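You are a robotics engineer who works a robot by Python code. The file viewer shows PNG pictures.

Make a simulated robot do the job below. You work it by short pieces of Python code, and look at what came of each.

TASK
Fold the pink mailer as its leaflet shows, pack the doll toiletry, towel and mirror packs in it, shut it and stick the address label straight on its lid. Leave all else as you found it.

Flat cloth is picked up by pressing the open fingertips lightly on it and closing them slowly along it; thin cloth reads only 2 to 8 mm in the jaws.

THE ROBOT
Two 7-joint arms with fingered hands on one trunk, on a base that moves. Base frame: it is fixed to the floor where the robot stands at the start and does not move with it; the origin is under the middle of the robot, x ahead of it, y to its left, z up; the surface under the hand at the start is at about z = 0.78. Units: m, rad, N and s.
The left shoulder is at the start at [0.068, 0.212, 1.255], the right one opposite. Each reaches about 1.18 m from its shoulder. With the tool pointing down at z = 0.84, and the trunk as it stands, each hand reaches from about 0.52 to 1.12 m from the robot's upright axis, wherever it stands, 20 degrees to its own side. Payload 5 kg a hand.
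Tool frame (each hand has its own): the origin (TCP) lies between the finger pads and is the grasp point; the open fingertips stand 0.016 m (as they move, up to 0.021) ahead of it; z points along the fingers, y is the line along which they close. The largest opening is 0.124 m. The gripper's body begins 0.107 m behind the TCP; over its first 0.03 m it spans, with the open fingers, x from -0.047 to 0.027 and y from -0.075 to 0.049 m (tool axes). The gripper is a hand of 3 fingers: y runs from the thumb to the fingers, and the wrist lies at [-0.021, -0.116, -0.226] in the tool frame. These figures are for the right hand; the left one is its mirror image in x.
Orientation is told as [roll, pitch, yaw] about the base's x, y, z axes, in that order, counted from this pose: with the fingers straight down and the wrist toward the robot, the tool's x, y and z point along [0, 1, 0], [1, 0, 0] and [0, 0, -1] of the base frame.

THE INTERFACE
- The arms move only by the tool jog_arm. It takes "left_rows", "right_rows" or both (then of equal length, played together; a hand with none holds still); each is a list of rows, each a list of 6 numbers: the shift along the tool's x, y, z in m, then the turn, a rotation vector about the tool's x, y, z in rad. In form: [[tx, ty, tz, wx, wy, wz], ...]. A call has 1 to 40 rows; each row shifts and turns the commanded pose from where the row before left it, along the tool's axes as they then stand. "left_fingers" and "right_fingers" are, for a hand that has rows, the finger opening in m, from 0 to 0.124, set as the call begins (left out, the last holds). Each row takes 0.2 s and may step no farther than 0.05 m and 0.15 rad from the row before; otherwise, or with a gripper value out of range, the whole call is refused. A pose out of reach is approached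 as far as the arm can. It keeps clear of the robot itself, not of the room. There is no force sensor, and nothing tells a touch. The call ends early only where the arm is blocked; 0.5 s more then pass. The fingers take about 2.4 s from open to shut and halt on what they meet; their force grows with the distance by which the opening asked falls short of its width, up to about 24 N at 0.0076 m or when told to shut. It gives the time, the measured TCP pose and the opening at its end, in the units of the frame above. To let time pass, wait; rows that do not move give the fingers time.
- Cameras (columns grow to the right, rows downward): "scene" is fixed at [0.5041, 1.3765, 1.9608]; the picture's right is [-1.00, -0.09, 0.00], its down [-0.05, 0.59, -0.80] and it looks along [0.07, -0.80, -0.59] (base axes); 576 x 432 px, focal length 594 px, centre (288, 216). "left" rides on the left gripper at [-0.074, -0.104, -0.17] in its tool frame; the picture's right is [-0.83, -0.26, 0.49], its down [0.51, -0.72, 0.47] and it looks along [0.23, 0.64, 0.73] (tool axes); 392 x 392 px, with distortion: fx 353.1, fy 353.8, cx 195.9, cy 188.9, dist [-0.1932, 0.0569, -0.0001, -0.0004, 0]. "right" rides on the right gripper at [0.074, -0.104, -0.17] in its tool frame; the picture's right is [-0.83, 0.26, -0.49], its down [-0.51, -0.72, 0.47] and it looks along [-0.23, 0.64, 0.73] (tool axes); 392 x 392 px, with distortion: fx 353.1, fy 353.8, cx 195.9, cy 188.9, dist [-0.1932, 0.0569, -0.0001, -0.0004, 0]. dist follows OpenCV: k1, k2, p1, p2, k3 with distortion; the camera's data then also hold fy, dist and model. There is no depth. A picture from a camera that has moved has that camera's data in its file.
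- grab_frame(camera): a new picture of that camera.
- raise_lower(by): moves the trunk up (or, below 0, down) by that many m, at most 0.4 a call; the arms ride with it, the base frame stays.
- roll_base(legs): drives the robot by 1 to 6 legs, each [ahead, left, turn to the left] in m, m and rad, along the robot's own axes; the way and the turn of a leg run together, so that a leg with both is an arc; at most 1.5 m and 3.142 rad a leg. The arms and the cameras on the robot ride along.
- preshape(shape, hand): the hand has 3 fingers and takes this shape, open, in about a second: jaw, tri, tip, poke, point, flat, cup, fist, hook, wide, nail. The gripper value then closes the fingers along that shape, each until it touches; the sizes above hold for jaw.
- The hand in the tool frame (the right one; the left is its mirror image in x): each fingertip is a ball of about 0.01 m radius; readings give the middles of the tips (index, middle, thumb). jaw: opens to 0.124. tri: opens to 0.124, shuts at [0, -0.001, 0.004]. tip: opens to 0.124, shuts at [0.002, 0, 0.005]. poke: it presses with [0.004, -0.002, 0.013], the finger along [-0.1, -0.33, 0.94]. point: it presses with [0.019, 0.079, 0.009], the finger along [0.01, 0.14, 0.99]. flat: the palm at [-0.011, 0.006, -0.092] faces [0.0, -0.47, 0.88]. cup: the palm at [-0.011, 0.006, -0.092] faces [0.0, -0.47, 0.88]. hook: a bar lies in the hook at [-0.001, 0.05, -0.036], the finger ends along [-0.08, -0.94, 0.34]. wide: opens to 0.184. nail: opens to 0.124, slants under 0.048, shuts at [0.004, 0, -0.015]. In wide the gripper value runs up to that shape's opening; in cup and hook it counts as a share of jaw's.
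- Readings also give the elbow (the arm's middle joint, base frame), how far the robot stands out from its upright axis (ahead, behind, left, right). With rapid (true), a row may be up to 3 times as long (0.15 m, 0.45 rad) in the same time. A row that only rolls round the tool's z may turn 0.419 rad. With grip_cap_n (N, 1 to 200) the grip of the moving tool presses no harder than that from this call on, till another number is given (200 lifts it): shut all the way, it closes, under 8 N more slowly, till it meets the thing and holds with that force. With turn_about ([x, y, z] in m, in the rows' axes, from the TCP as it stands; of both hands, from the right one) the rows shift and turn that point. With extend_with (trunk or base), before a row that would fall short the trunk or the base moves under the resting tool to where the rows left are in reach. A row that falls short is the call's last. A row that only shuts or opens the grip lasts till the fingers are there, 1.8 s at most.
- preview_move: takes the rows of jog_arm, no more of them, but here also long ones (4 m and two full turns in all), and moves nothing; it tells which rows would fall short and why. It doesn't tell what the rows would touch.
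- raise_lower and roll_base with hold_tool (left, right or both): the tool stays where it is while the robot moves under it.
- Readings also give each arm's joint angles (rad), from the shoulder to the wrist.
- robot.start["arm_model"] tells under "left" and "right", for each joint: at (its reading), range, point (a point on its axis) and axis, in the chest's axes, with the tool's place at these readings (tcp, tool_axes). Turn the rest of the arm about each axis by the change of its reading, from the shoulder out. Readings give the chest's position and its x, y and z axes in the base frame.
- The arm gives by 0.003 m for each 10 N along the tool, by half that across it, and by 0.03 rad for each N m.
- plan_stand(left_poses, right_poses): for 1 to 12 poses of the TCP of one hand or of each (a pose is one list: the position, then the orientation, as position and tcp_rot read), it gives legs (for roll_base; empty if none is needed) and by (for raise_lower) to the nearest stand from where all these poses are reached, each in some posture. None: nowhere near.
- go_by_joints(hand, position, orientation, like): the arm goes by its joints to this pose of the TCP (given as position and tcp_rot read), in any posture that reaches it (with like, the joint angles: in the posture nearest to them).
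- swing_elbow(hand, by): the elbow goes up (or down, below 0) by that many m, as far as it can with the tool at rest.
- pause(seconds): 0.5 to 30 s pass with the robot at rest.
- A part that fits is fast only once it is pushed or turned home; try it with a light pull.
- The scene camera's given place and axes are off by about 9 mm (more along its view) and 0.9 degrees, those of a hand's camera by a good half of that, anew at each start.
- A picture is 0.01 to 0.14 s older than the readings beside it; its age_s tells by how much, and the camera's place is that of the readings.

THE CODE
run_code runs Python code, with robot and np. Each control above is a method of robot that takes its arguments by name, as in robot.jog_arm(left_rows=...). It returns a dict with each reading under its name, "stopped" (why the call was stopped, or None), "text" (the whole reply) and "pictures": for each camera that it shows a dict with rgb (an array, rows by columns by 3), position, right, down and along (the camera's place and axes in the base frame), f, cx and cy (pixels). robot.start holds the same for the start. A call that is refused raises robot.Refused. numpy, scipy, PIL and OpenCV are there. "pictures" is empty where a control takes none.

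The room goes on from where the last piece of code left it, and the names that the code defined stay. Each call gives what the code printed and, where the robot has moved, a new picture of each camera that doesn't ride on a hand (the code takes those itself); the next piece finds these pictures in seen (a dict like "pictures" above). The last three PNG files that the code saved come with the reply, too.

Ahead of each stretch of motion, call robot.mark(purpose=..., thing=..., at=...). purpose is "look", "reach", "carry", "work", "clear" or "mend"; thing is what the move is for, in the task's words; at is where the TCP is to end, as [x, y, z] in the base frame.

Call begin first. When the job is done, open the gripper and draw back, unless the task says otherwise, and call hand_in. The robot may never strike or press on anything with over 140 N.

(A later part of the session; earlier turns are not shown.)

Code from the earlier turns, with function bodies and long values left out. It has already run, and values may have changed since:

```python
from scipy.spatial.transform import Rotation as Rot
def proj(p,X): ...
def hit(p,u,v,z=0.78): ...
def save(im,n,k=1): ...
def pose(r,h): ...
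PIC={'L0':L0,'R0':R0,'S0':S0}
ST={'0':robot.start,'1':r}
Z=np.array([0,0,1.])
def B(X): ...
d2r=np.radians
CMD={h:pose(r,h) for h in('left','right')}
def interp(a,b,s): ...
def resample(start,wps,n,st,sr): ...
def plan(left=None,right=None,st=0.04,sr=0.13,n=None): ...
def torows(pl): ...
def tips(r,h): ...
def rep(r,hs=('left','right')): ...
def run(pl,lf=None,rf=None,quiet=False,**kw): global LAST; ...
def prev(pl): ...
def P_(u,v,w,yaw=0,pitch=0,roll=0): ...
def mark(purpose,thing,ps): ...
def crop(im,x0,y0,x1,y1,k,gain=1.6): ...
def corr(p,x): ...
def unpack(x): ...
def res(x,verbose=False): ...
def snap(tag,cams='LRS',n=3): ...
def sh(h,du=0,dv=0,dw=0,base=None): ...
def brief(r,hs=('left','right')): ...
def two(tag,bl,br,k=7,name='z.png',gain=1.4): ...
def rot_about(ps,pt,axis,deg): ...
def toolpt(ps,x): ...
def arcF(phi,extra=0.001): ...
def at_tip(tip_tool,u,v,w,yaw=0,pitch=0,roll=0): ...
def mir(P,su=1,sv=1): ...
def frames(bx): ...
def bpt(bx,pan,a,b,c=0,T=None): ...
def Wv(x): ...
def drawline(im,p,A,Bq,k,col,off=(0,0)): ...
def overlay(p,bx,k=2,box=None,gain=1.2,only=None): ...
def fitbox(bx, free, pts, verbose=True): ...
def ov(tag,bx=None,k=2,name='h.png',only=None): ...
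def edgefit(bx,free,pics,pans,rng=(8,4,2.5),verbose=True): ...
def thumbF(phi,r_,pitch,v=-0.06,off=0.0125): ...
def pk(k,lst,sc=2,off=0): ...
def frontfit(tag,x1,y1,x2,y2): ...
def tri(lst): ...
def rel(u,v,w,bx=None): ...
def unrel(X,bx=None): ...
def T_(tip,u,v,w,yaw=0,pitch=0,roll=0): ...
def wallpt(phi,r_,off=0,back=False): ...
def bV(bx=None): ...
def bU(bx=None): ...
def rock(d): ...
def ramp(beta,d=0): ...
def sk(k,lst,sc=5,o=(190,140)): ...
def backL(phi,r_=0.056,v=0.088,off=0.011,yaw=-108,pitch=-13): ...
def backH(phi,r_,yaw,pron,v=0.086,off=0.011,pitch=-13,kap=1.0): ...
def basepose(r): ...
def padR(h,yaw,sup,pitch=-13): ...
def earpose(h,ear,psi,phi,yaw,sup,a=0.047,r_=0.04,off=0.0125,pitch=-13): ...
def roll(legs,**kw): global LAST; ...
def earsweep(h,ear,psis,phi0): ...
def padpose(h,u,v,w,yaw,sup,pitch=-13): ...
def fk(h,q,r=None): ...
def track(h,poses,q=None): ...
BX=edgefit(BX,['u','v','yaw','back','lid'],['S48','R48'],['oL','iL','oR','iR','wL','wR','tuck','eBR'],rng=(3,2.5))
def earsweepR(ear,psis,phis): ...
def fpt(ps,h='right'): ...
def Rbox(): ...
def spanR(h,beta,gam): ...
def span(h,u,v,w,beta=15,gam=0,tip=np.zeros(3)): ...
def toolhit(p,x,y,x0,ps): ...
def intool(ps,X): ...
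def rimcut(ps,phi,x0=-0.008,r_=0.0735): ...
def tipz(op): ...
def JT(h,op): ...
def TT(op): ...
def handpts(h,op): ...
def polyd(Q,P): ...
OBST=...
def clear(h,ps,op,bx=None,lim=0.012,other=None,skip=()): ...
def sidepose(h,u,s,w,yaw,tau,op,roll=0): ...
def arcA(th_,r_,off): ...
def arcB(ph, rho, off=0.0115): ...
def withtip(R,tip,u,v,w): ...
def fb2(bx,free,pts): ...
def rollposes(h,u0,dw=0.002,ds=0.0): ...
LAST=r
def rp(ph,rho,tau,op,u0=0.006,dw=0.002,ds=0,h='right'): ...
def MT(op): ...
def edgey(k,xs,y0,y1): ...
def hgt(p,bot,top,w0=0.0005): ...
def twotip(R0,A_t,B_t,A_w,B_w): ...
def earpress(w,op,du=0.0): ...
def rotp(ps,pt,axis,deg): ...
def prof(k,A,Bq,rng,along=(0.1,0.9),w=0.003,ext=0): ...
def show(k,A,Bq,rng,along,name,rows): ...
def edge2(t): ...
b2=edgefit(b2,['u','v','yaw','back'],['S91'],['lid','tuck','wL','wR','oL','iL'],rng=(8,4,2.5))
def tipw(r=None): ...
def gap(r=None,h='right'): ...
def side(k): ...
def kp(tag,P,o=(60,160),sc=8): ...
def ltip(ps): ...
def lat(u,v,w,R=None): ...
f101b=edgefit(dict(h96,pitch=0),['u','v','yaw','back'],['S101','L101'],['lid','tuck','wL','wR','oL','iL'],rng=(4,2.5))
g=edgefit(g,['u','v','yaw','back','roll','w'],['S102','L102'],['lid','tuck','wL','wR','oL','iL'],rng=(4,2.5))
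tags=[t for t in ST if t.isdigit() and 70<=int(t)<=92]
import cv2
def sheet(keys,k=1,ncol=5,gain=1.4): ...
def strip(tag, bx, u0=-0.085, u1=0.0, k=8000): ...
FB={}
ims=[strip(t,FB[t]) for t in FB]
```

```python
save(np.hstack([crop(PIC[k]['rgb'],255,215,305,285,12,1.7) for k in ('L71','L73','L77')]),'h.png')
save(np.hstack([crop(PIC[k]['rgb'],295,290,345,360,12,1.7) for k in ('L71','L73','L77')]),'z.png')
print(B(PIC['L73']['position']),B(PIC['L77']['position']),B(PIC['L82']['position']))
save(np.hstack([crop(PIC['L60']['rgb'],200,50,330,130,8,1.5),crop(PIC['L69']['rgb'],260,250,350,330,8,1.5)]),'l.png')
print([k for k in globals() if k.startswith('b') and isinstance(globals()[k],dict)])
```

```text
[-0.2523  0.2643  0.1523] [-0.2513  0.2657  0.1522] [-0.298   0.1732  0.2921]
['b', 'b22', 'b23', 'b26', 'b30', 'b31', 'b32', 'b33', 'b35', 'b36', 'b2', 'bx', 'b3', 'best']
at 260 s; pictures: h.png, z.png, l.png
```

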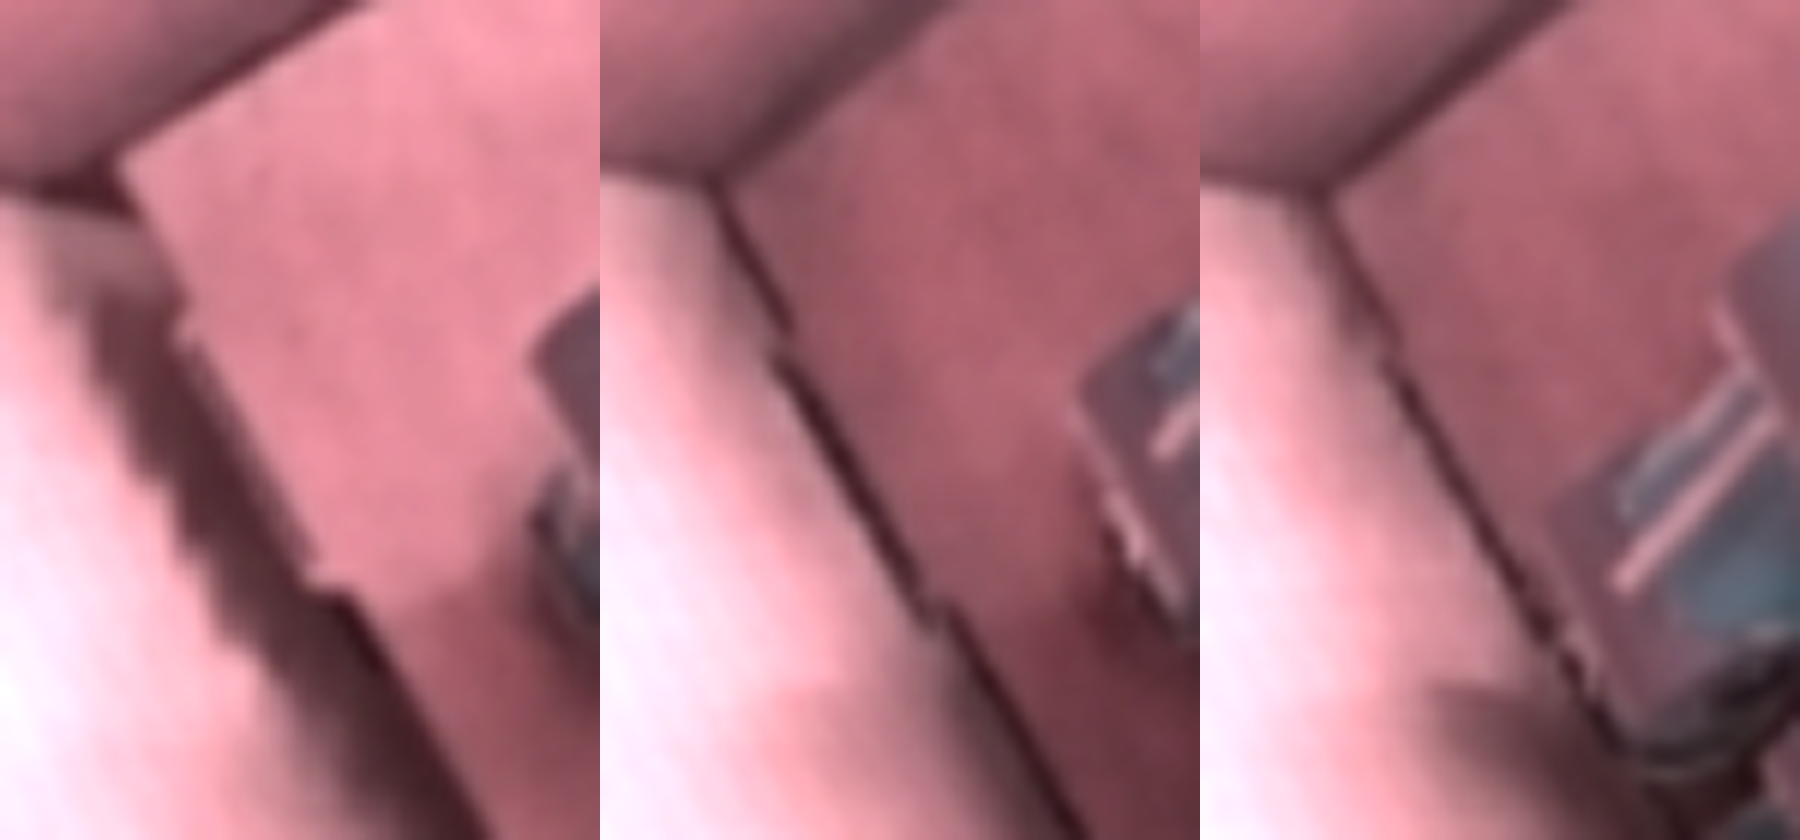

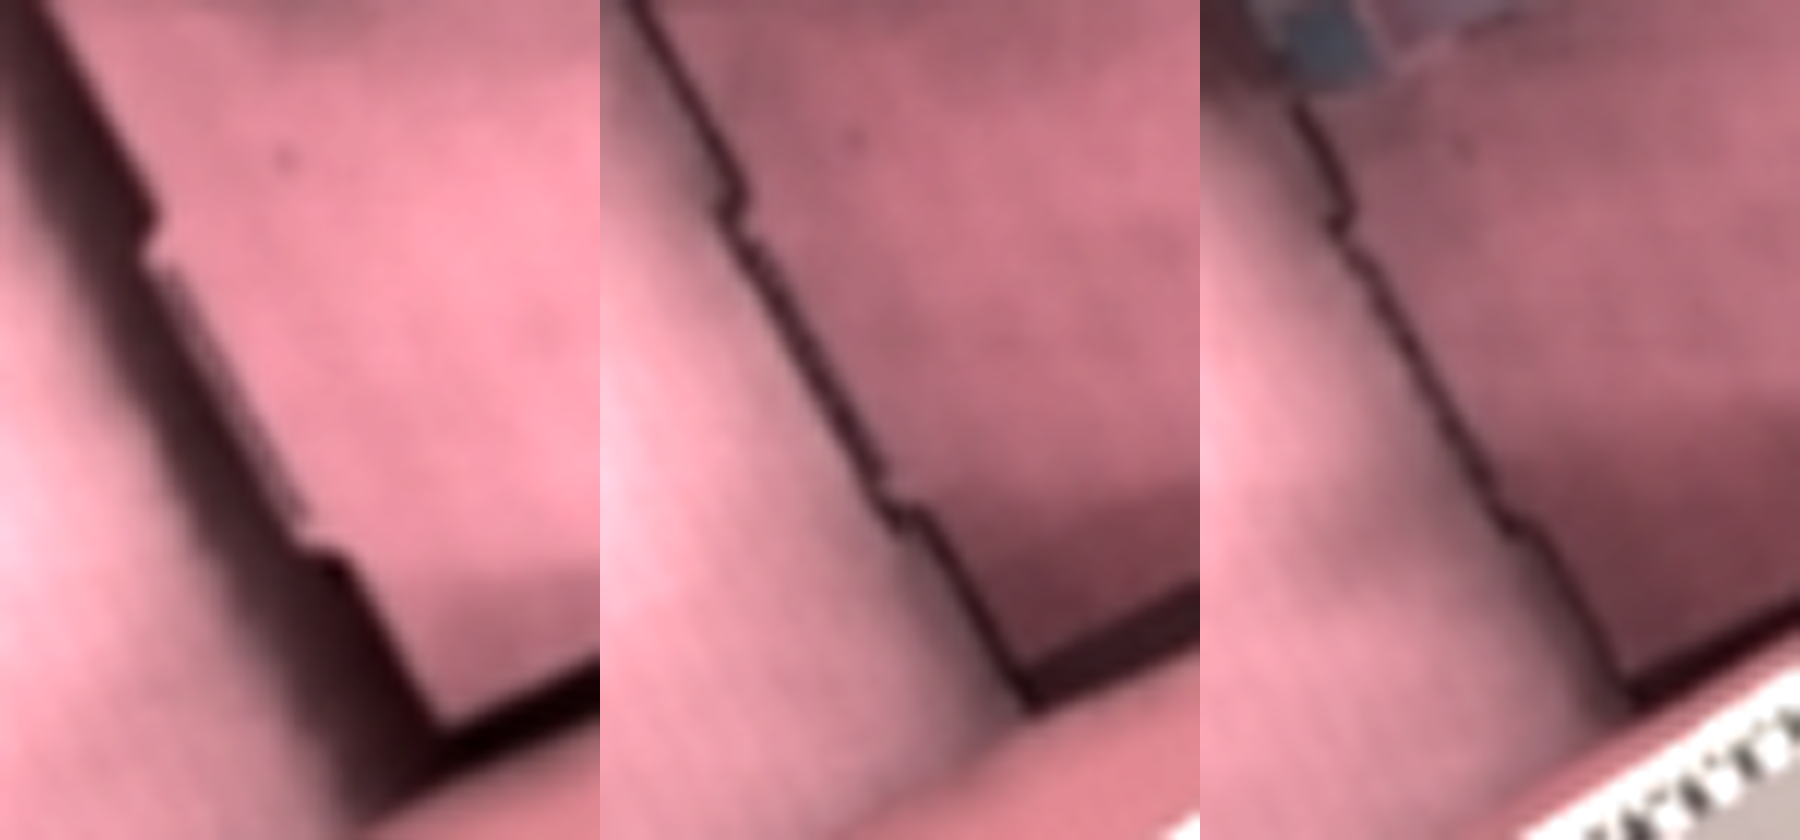

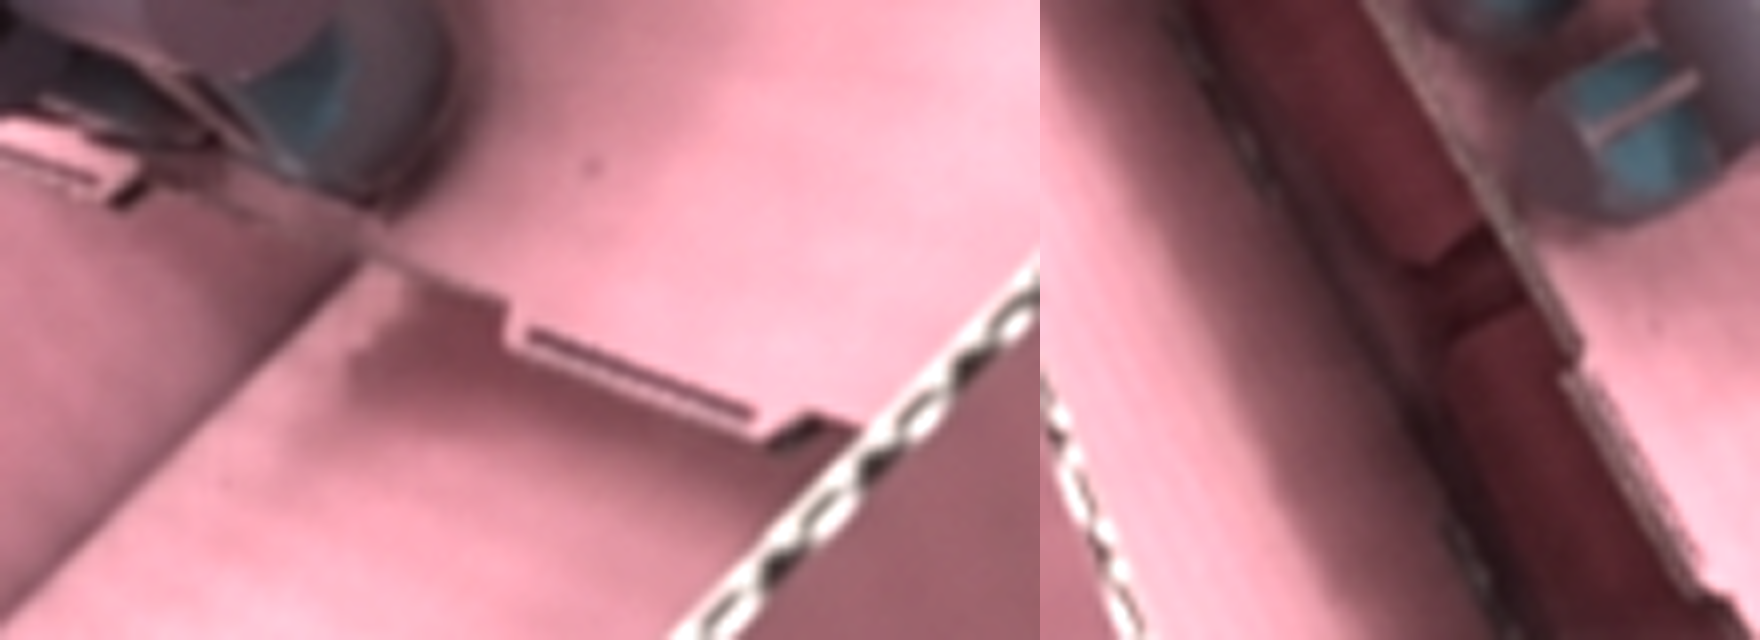

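```python
cR=sh('right',dw=0.011)
a1=lat(-0.119,-0.1155,0.084); a2=lat(-0.119,-0.110,0.101)
for p in (a1,a2,lat(-0.119,-0.102,0.098),lat(-0.119,-0.102,0.080)): print(clear('left',p,0.102,dict(f101b,v=0.0),other=(cR,0.03),skip=('iR','oR','eFR','eBR')))
pl={'left':resample(CMD['left'],[a1],3,.04,.13)+resample(a1,[a2],3,.04,.13),'right':resample(CMD['right'],[cR],3,.04,.13)+[cR]*3}
mark('mend','right inner wall of the mailer',cR)
r=run(pl)
print(gap())
snap('103')
f103=edgefit(f101b,['u','v','yaw','back'],['S103','L103'],['lid','tuck','wL','wR','oL','iL'],rng=(6,4,2.5))
save(np.hstack([crop(PIC['S101']['rgb'],330,140,430,320,6,1.3),crop(PIC['S103']['rgb'],330,140,430,320,6,1.3)]),'z.png')
save(np.hstack([crop(PIC['R101']['rgb'],60,90,280,300,4,1.6),crop(PIC['R103']['rgb'],60,90,280,300,4,1.6)]),'h.png')
```

```text
midT-bR:-0 mid-OTHERpalm:8
mid-OTHERpalm:12
midT-bR:10 idx-OTHERpalm:13
midT-bR:-7 thT-front:9 idx-OTHERpalm:11
t 262.2 stopped None
left [-0.183  -0.1226  0.1154] [  1.9   1.3 -39.8] err mm [-3.6 -1.3 -1.4] deg 0.4 open 0.1013 elbow [-0.48  0.39  0.09] q [1.031, -0.007, -0.979, 1.778, 0.166, -1.258, 1.396]
   tips [[-0.1218, -0.131, 0.1158], [-0.1241, -0.1116, 0.1002], [-0.2448, -0.1279, 0.1133]]
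right [-0.176  -0.1094  0.032 ] [91.9 -1.  -0.1] err mm [-1.4  1.9  0.8] deg 0.1 open 0.0387 elbow [-0.41 -0.32  0.6 ] q [-0.684, 2.372, 0.286, 1.641, -0.01, 0.672, 1.066]
   tips [[-0.1852, -0.0793, 0.0268], [-0.1619, -0.0778, 0.0268], [-0.1746, -0.1349, 0.0282]]
EXTRA ["left joints allow a turn about the tool's z of: [6.283, -1.222]", "right joints allow a turn about the tool's z of: [1.745, -2.269]"]
0.0349
{'u': -0.15, 'v': -0.0476, 'yaw': 12.3562, 'back': 90.3752} n 148 med res 0.53
at 262 s; pictures: scene, z.png, h.png
```

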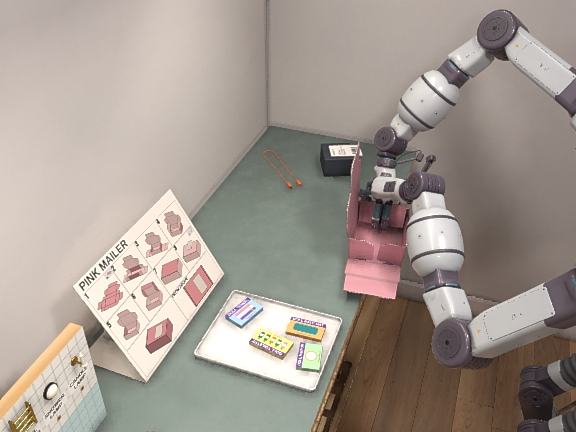

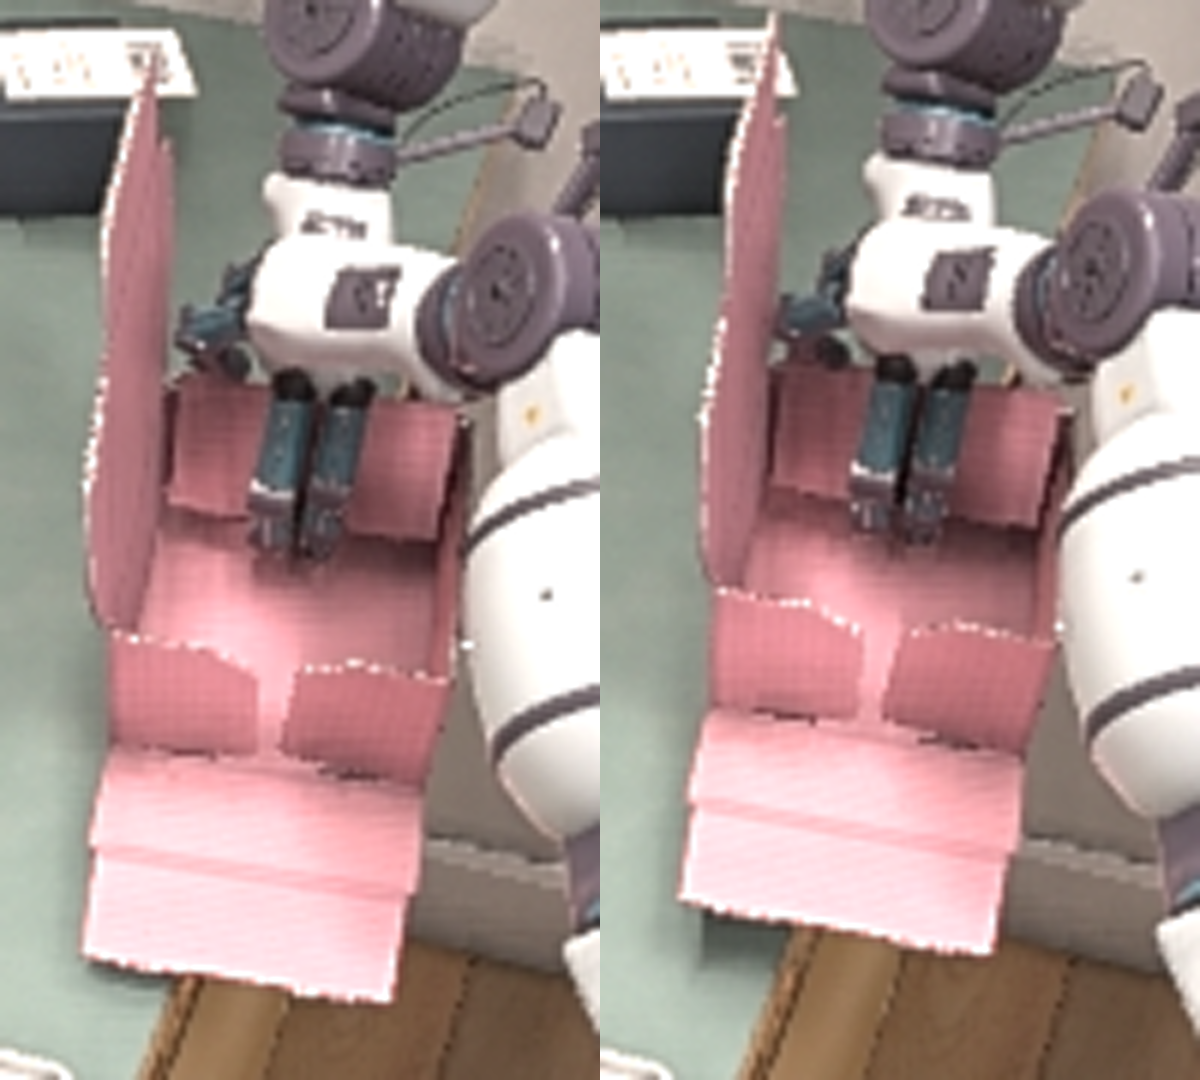

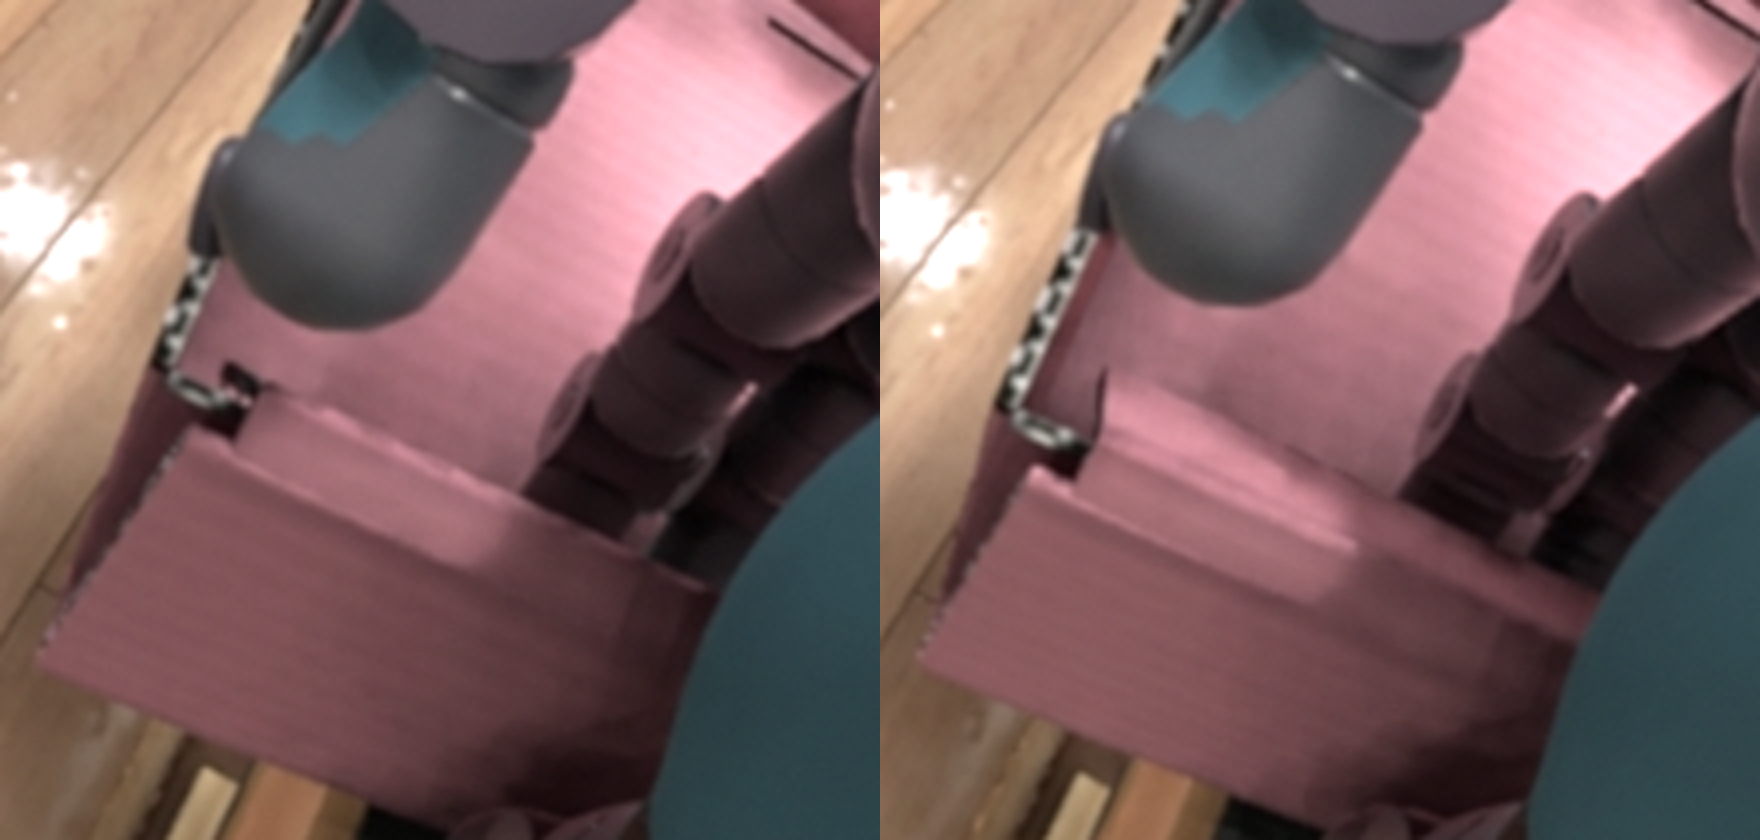

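```python
g3=dict(g); g3.update(roll=3,w=0.016,pitch=-2,v=-0.010)
g3=edgefit(g3,['u','v','yaw','back','roll','w','pitch'],['S103','L103'],['lid','tuck','wL','wR','oL','iL'],rng=(4,2.5))
save(np.hstack([crop(PIC['S103']['rgb'],350,190,415,240,14,1.5),crop(PIC['S96']['rgb'],350,193,415,243,14,1.5)]),'z.png')
save(np.hstack([crop(PIC['R103']['rgb'],50,160,170,280,7,1.6),crop(PIC['R103']['rgb'],140,150,260,270,7,2.5)]),'h.png')
print(LAST['right_fingertips'])
```

```text
{'u': -0.1797, 'v': -0.0051, 'yaw': 7.0381, 'back': 82.6428, 'roll': 5.3351, 'w': 0.0135, 'pitch': -4.557} n 137 med res 0.41
[[0.0082, 0.0303, 0.0057], [-0.0151, 0.031, 0.0058], [-0.0005, -0.0256, 0.0034]]
at 262 s; pictures: z.png, h.png
```

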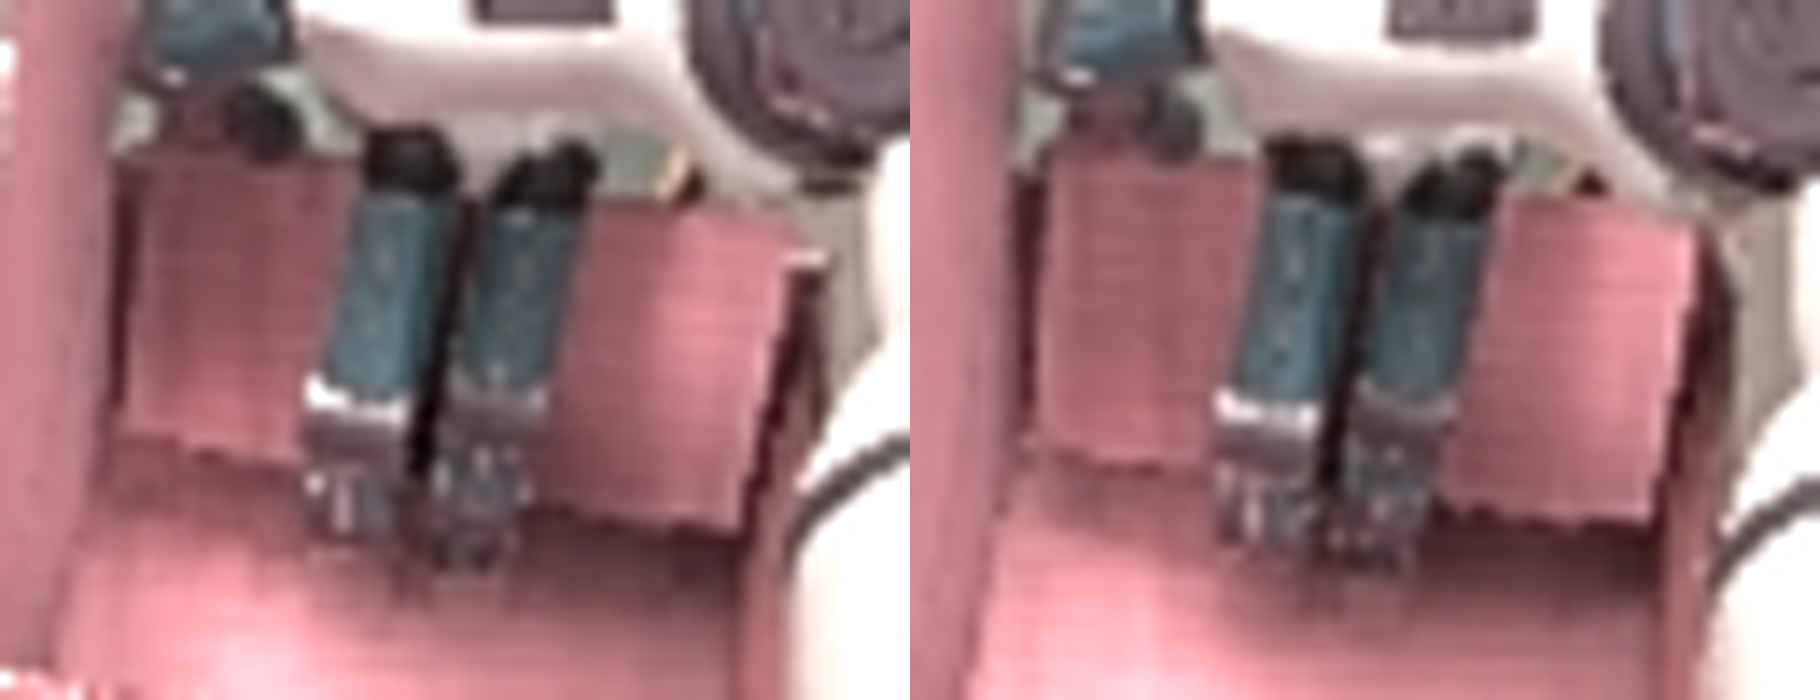

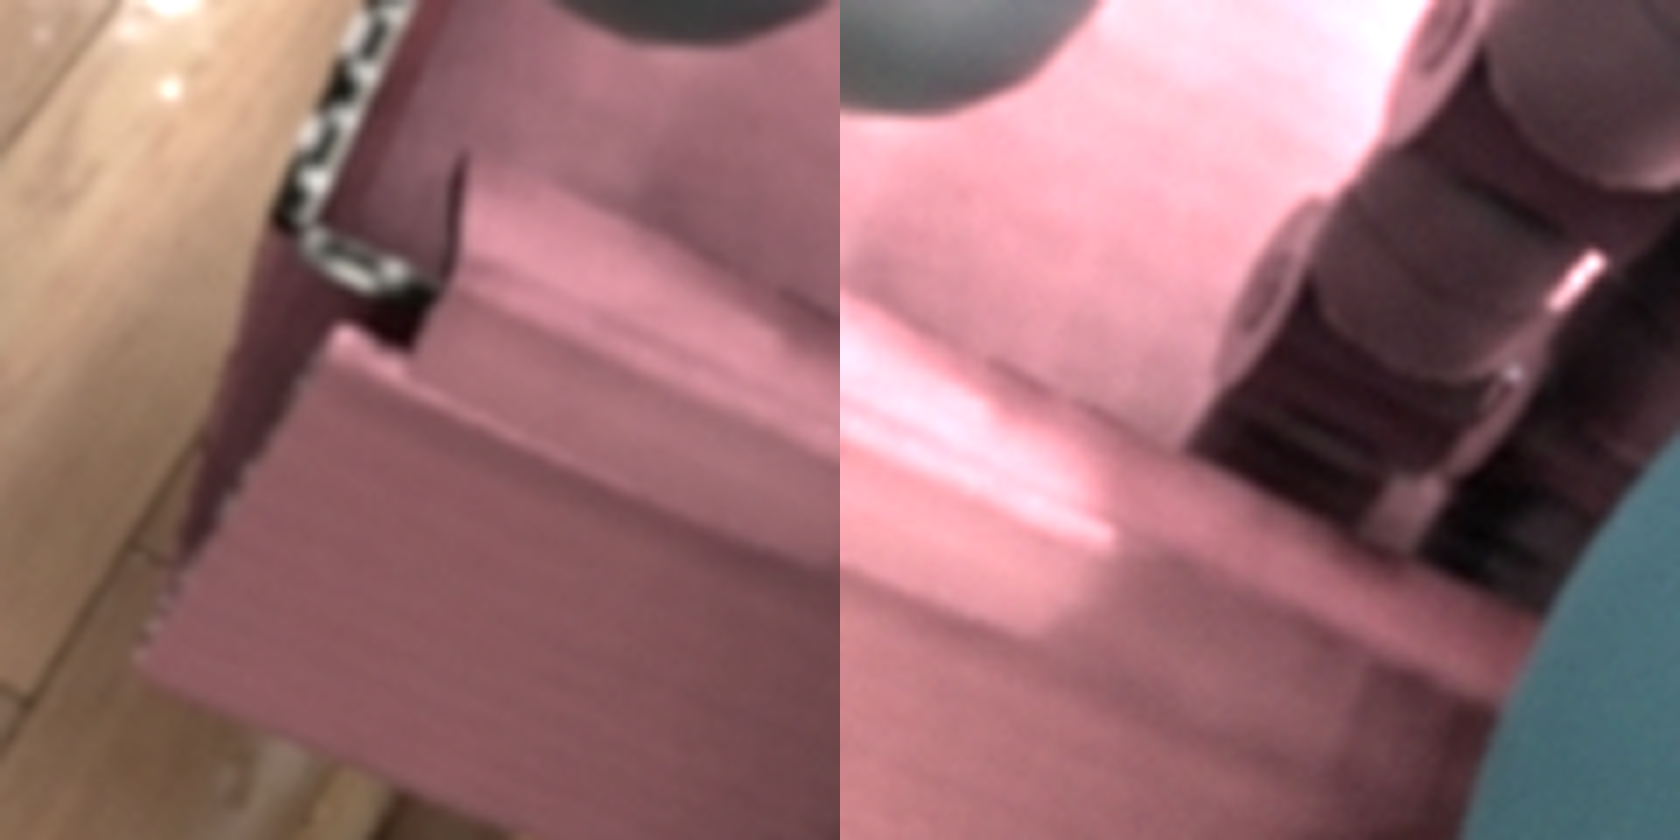

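```python
print(OBST)
for t in ['82','83','84','85']:
    r=ST[t]; p,R=pose(r,'left'); tp=np.array(r['left_fingertips']); print(t,r['left_tcp_rot'],r['left_opening'],unrel(B(p+tp@R.T),FB['86']).round(4).tolist())
for t in ['59','60','62','66','68','69','70','71','72','73']:
    r=ST[t]; p,R=pose(r,'right'); tp=np.array(r['right_fingertips']); print(t,r['right_tcp_rot'],r['right_opening'],B(p+tp@R.T).round(4).tolist())
```

```text
{'table': ((-0.199, -0.63, -0.06), (0.42, 1.5, 0.001)), 'stand': ((-0.03, -0.5, 0), (0.14, -0.34, 0.075)), 'tray': ((-0.166, 0.34, 0), (0.147, 0.587, 0.016)), 'room': ((-2, -1, -1), (1, -0.63, 2))}
82 [-0.724, 0.0, -0.273] 0.0961 [[0.0422, 0.0911, 0.1154], [0.0446, 0.1099, 0.0986], [-0.0712, 0.1049, 0.1103]]
83 [-0.708, -0.136, -0.269] 0.0632 [[0.0338, 0.0934, 0.1085], [0.0377, 0.1109, 0.0934], [-0.0458, 0.1041, 0.0924]]
84 [-0.706, -0.176, -0.296] 0.0443 [[0.027, 0.0916, 0.0925], [0.0312, 0.109, 0.0775], [-0.0274, 0.1021, 0.0804]]
85 [-0.715, -0.178, -0.29] 0.0501 [[0.032, 0.0911, 0.0979], [0.0344, 0.1069, 0.0828], [-0.0348, 0.1019, 0.0806]]
59 [-0.007, -0.527, 1.239] 0.0572 [[-0.1886, -0.0488, 0.0939], [-0.1657, -0.0536, 0.0923], [-0.1868, -0.1197, 0.0535]]
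60 [-0.015, -0.161, 1.251] 0.0584 [[-0.1839, -0.0473, 0.0709], [-0.1592, -0.0467, 0.0721], [-0.1796, -0.1197, 0.0605]]
62 [0.001, -0.162, 1.246] 0.0571 [[-0.1835, -0.0442, 0.0729], [-0.1589, -0.046, 0.073], [-0.1802, -0.1201, 0.0608]]
66 [0.001, -0.366, 1.262] 0.0579 [[-0.1829, -0.0468, 0.0863], [-0.1583, -0.0471, 0.0866], [-0.1778, -0.1204, 0.0598]]
68 [0.0, -0.367, 1.26] 0.0574 [[-0.1828, -0.0469, 0.0866], [-0.1577, -0.0472, 0.0869], [-0.1782, -0.1204, 0.0593]]
69 [-0.005, -0.333, 1.283] 0.0569 [[-0.1883, -0.0505, 0.0664], [-0.1629, -0.0515, 0.066], [-0.1821, -0.1247, 0.0416]]
70 [-0.003, -0.155, 1.291] 0.0466 [[-0.1876, -0.0611, 0.046], [-0.1628, -0.0603, 0.0465], [-0.1802, -0.1238, 0.0387]]
71 [0.0, -0.108, 1.289] 0.033 [[-0.1849, -0.0752, 0.0437], [-0.1624, -0.074, 0.0432], [-0.1778, -0.1178, 0.0391]]
72 [-0.005, -0.02, 1.318] 0.0171 [[-0.1847, -0.0873, 0.0379], [-0.1617, -0.0872, 0.0377], [-0.1763, -0.1151, 0.039]]
73 [-0.005, -0.016, 1.316] 0.0181 [[-0.1842, -0.0908, 0.0371], [-0.161, -0.0901, 0.0369], [-0.176, -0.1154, 0.0367]]
at 262 s; pictures: none, as the robot has not moved
```

```python
BX.update(f101b); BX.update(u=-0.181,v=-0.013,yaw=7.8,pitch=0,roll=0,w=0,front=85,back=85,oR=88,bR=45,iR=97)
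R83=Rot.from_rotvec(Z*d2r(BX['yaw']-2.4)).as_matrix()@pose(ST['83'],'left')[1]
def earp(w,op=0.055,vb=0.111,vf=0.105,R0=None,du=0.0,dwf=0.0):
    return twotip(R83 if R0 is None else R0,MT(op),TT(op),Wv(rel(0.037+du,vb,w)),Wv(rel(-0.037+du,vf,w+dwf)))
E0=earp(0.106)
mid=interp(CMD['left'],E0,0.45); mid=sh('left',dw=0.014,du=-0.004,base=mid)
cR2=sh('right',dw=-0.0105)
pl=plan(left=[mid,E0],st=0.035); n=len(pl['left']); pl['right']=resample(CMD['right'],[cR2],2,.04,.13)+[cR2]*(n-2)
for i,p in enumerate(pl['left']): print(i,clear('left',p,0.102 if i<3 else 0.07,BX,other=(cR2,0.04),lim=0.015))
prev(pl)
mark('mend','left ears of the mailer',E0)
r=run(pl,lf=0.055,rf=0.041)
snap('104')
f104=edgefit(BX,['u','v','yaw','back'],['S104','L104'],['lid','tuck','wL','wR','oL','iL'],rng=(6,4,2.5))
save(overlay(PIC['S104'],f104,6,(330,140,430,320)),'z.png'); ov('104',f104)
```

```text
0 idxT-OTHERpalm:7
1 idxT-OTHERpalm:7
2 idxT-OTHERmid:24
3 
4 
5 
6 
every row is in reach
left fingertips at the last pose, as now bent (base frame): [[0.416, -0.026, 0.905], [0.421, -0.007, 0.889], [0.298, 0.004, 0.882]]
right fingertips at the last pose, as now bent (base frame): [[0.329, -0.171, 0.797], [0.353, -0.176, 0.797], [0.325, -0.228, 0.798]]
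t 264.1 stopped None
left [-0.1996  0.0877  0.1142] [  4.1  -8.6 -40.4] err mm [-3.3 -2.8  0. ] deg 0.3 open 0.0544 elbow [-0.56  0.59  0.08] q [0.878, 0.405, -0.859, 2.147, 0.18, -1.126, 1.347]
   tips [[-0.1626, 0.0811, 0.1209], [-0.162, 0.0998, 0.1066], [-0.2352, 0.083, 0.1062]]
right [-0.1757 -0.1097  0.0211] [91.9 -1.  -0.1] err mm [-1.1  1.6  0.4] deg 0.1 open 0.0418 elbow [-0.41 -0.32  0.59] q [-0.698, 2.37, 0.295, 1.632, -0.009, 0.667, 1.058]
   tips [[-0.1856, -0.0781, 0.0166], [-0.1606, -0.0765, 0.0166], [-0.1748, -0.1377, 0.0169]]
EXTRA ["left joints allow a turn about the tool's z of: [5.76, -1.745]", "right joints allow a turn about the tool's z of: [3.491, -6.283]"]
{'u': -0.1809, 'v': -0.0111, 'yaw': 7.1256, 'back': 85.0026} n 141 med res 0.47
at 264 s; pictures: scene, z.png, h.png
```

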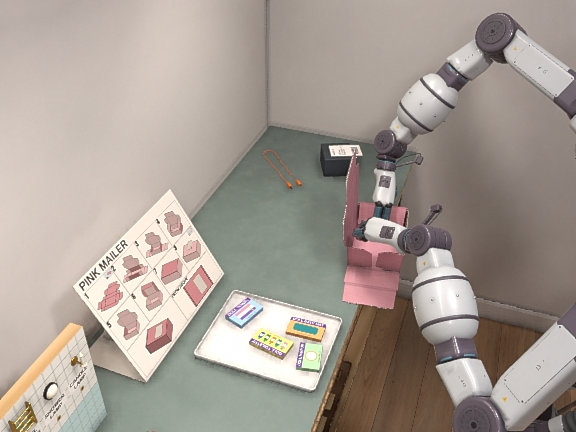

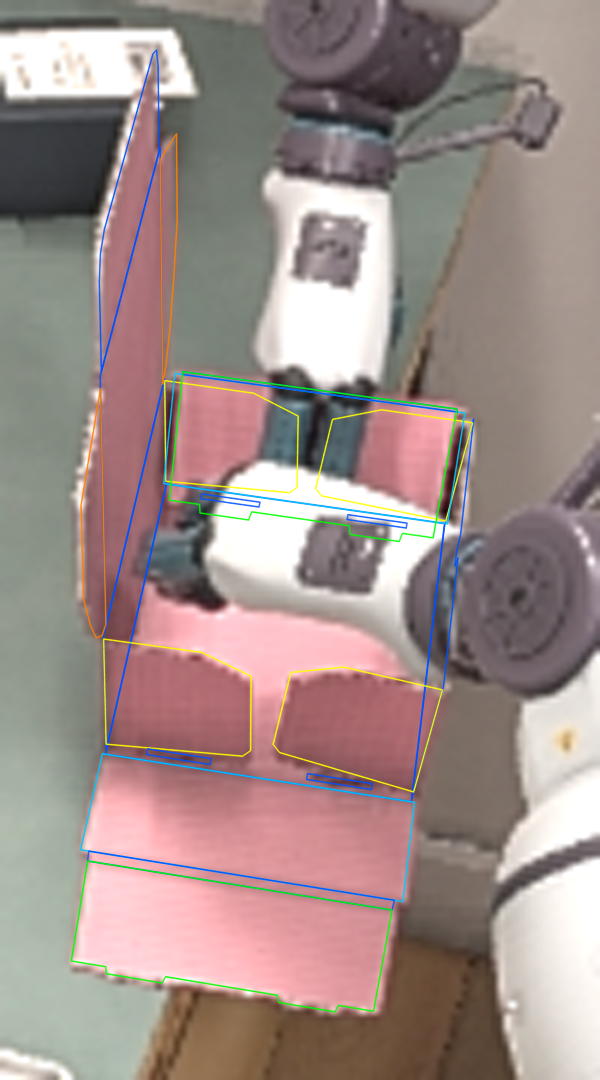

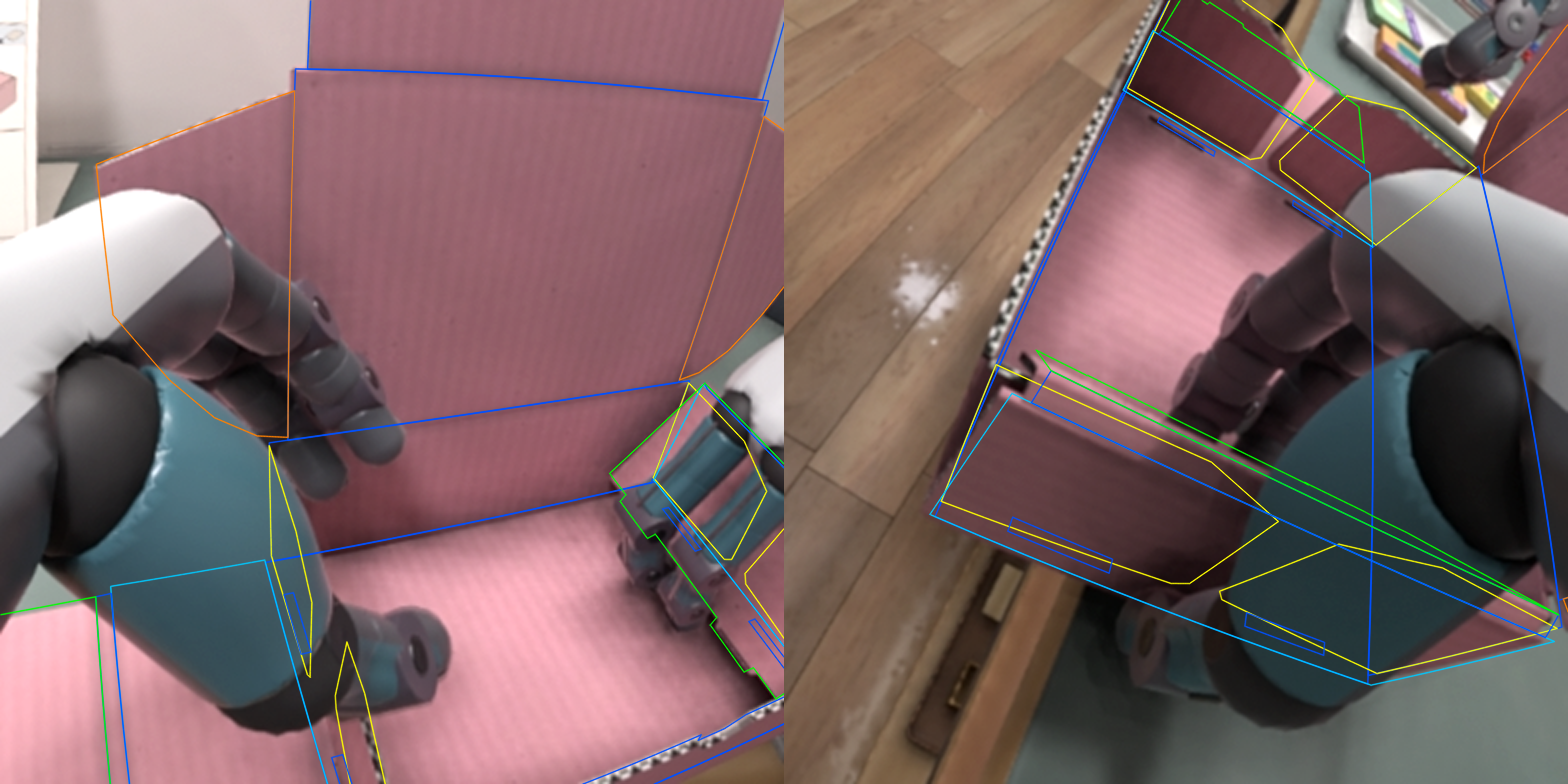

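```python
BX.update({k:f104[k] for k in('u','v','yaw','back')})
save(np.hstack([crop(PIC['L104']['rgb'],120,290,240,392,7,1.3),crop(PIC['R104']['rgb'],150,0,360,102,7,1.5)[:, :1100]]),'h.png')
p=PIC['L104']
for x,y in [(368,720),(378,780)]: print(unrel(B(hit(p,x/2,y/2,0.78+0.073))).round(4))
print(unrel(B(pose(LAST,'left')[0]+np.array(LAST['left_fingertips'])@pose(LAST,'left')[1].T)).round(4))
k=[('R104','front',-0.1495,-0.1125,992/2-392,360/2),('R104','oR',-0.0775,-0.116,930/2-392,500/2)]
```

```text
[-0.0427  0.1096  0.073 ]
[-0.0613  0.1126  0.073 ]
[[ 0.0296  0.0892  0.1209]
 [ 0.0326  0.1077  0.1066]
 [-0.0422  0.1001  0.1062]]
at 264 s; pictures: h.png
```

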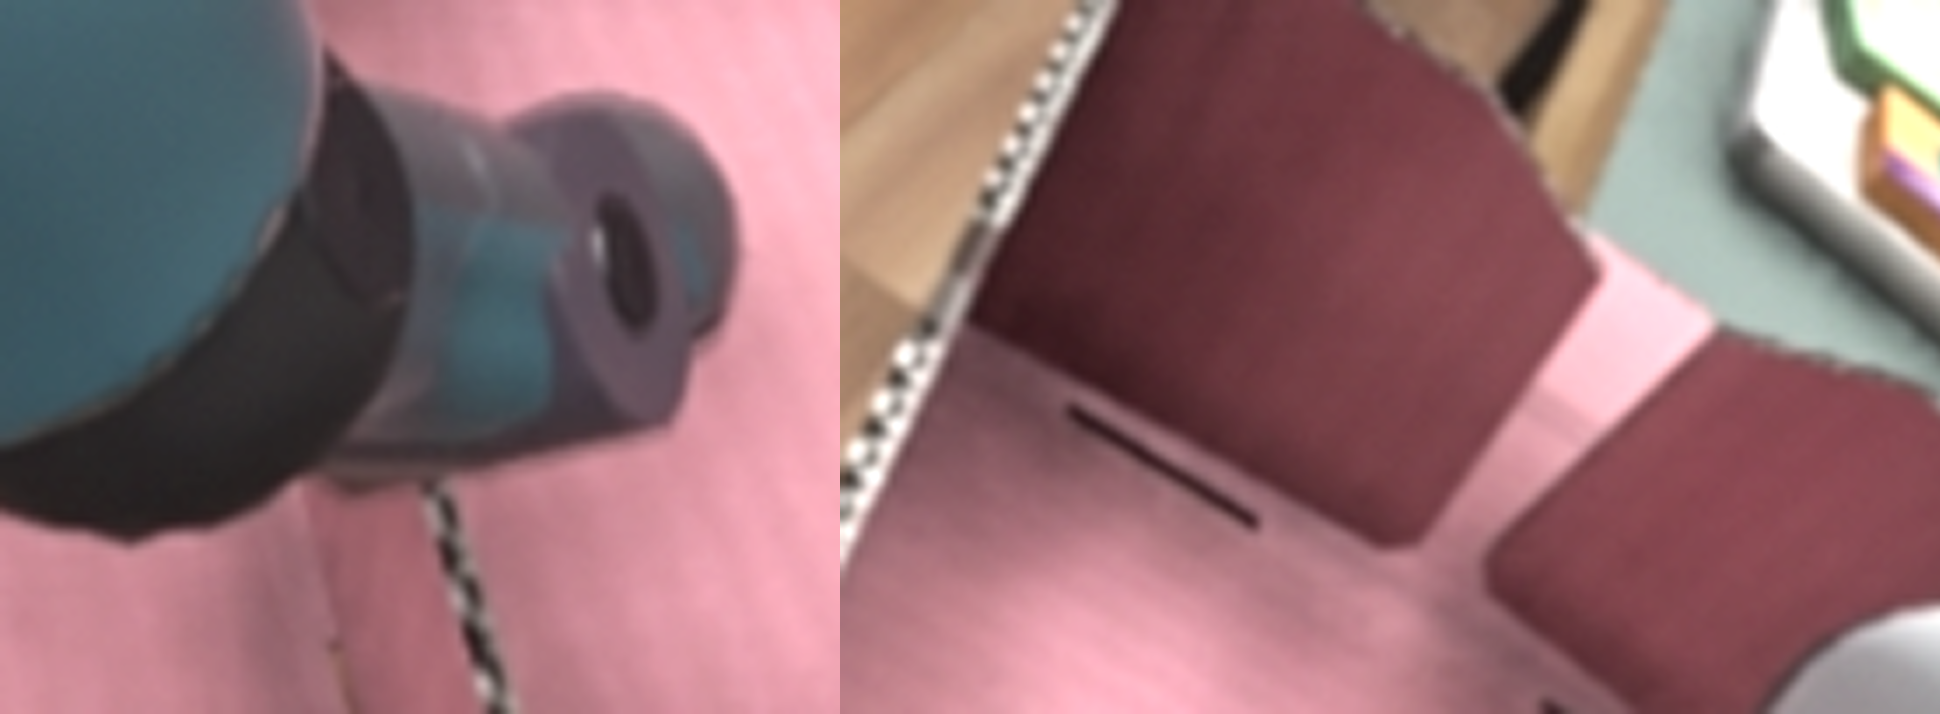

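```python
E1=earp(0.090,vb=0.114,vf=0.109,du=0.006,R0=CMD['left'][1]); E2=earp(0.0775,vb=0.114,vf=0.109,du=0.006,R0=CMD['left'][1])
mark('mend','left ears of the mailer',E2)
r=run({'left':resample(CMD['left'],[E1],2,.04,.13)+resample(E1,[E2],3,.04,.13)})
def tipsrel(h,r=None):
    r=r or LAST; p,R=pose(r,h); return unrel(B(p+np.array(r[h+'_fingertips'])@R.T)).round(4)
print(tipsrel('left').tolist(),tipsrel('right').tolist())
snap('105')
f105=edgefit(dict(BX,back=89),['u','v','yaw','back'],['S105','L105'],['lid','tuck','wL','wR','oL','iL'],rng=(6,4,2.5))
f105['front']=90
save(overlay(PIC['S105'],f105,6,(330,140,430,320)),'z.png'); ov('105',f105)
```

```text
t 265.6 stopped None
left [-0.192   0.0954  0.0887] [  2.7  -8.7 -40.3] err mm [-2.5 -1.4  3. ] deg 0.5 open 0.0552 elbow [-0.56  0.6   0.08] q [0.867, 0.436, -0.869, 2.103, 0.199, -1.038, 1.332]
   tips [[-0.1552, 0.0878, 0.0954], [-0.1533, 0.1062, 0.0814], [-0.2276, 0.0915, 0.0814]]
EXTRA ["left joints allow a turn about the tool's z of: [5.76, -1.222]"]
[[0.0378, 0.095, 0.0954], [0.042, 0.113, 0.0814], [-0.0336, 0.1076, 0.0814]] [[-0.0118, -0.0659, 0.0167], [0.0118, -0.0675, 0.0164], [-0.01, -0.1263, 0.0164]]
{'u': -0.1726, 'v': -0.0103, 'yaw': 8.525, 'back': 92.7315} n 108 med res 1.1
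at 266 s; pictures: scene, z.png, h.png
```

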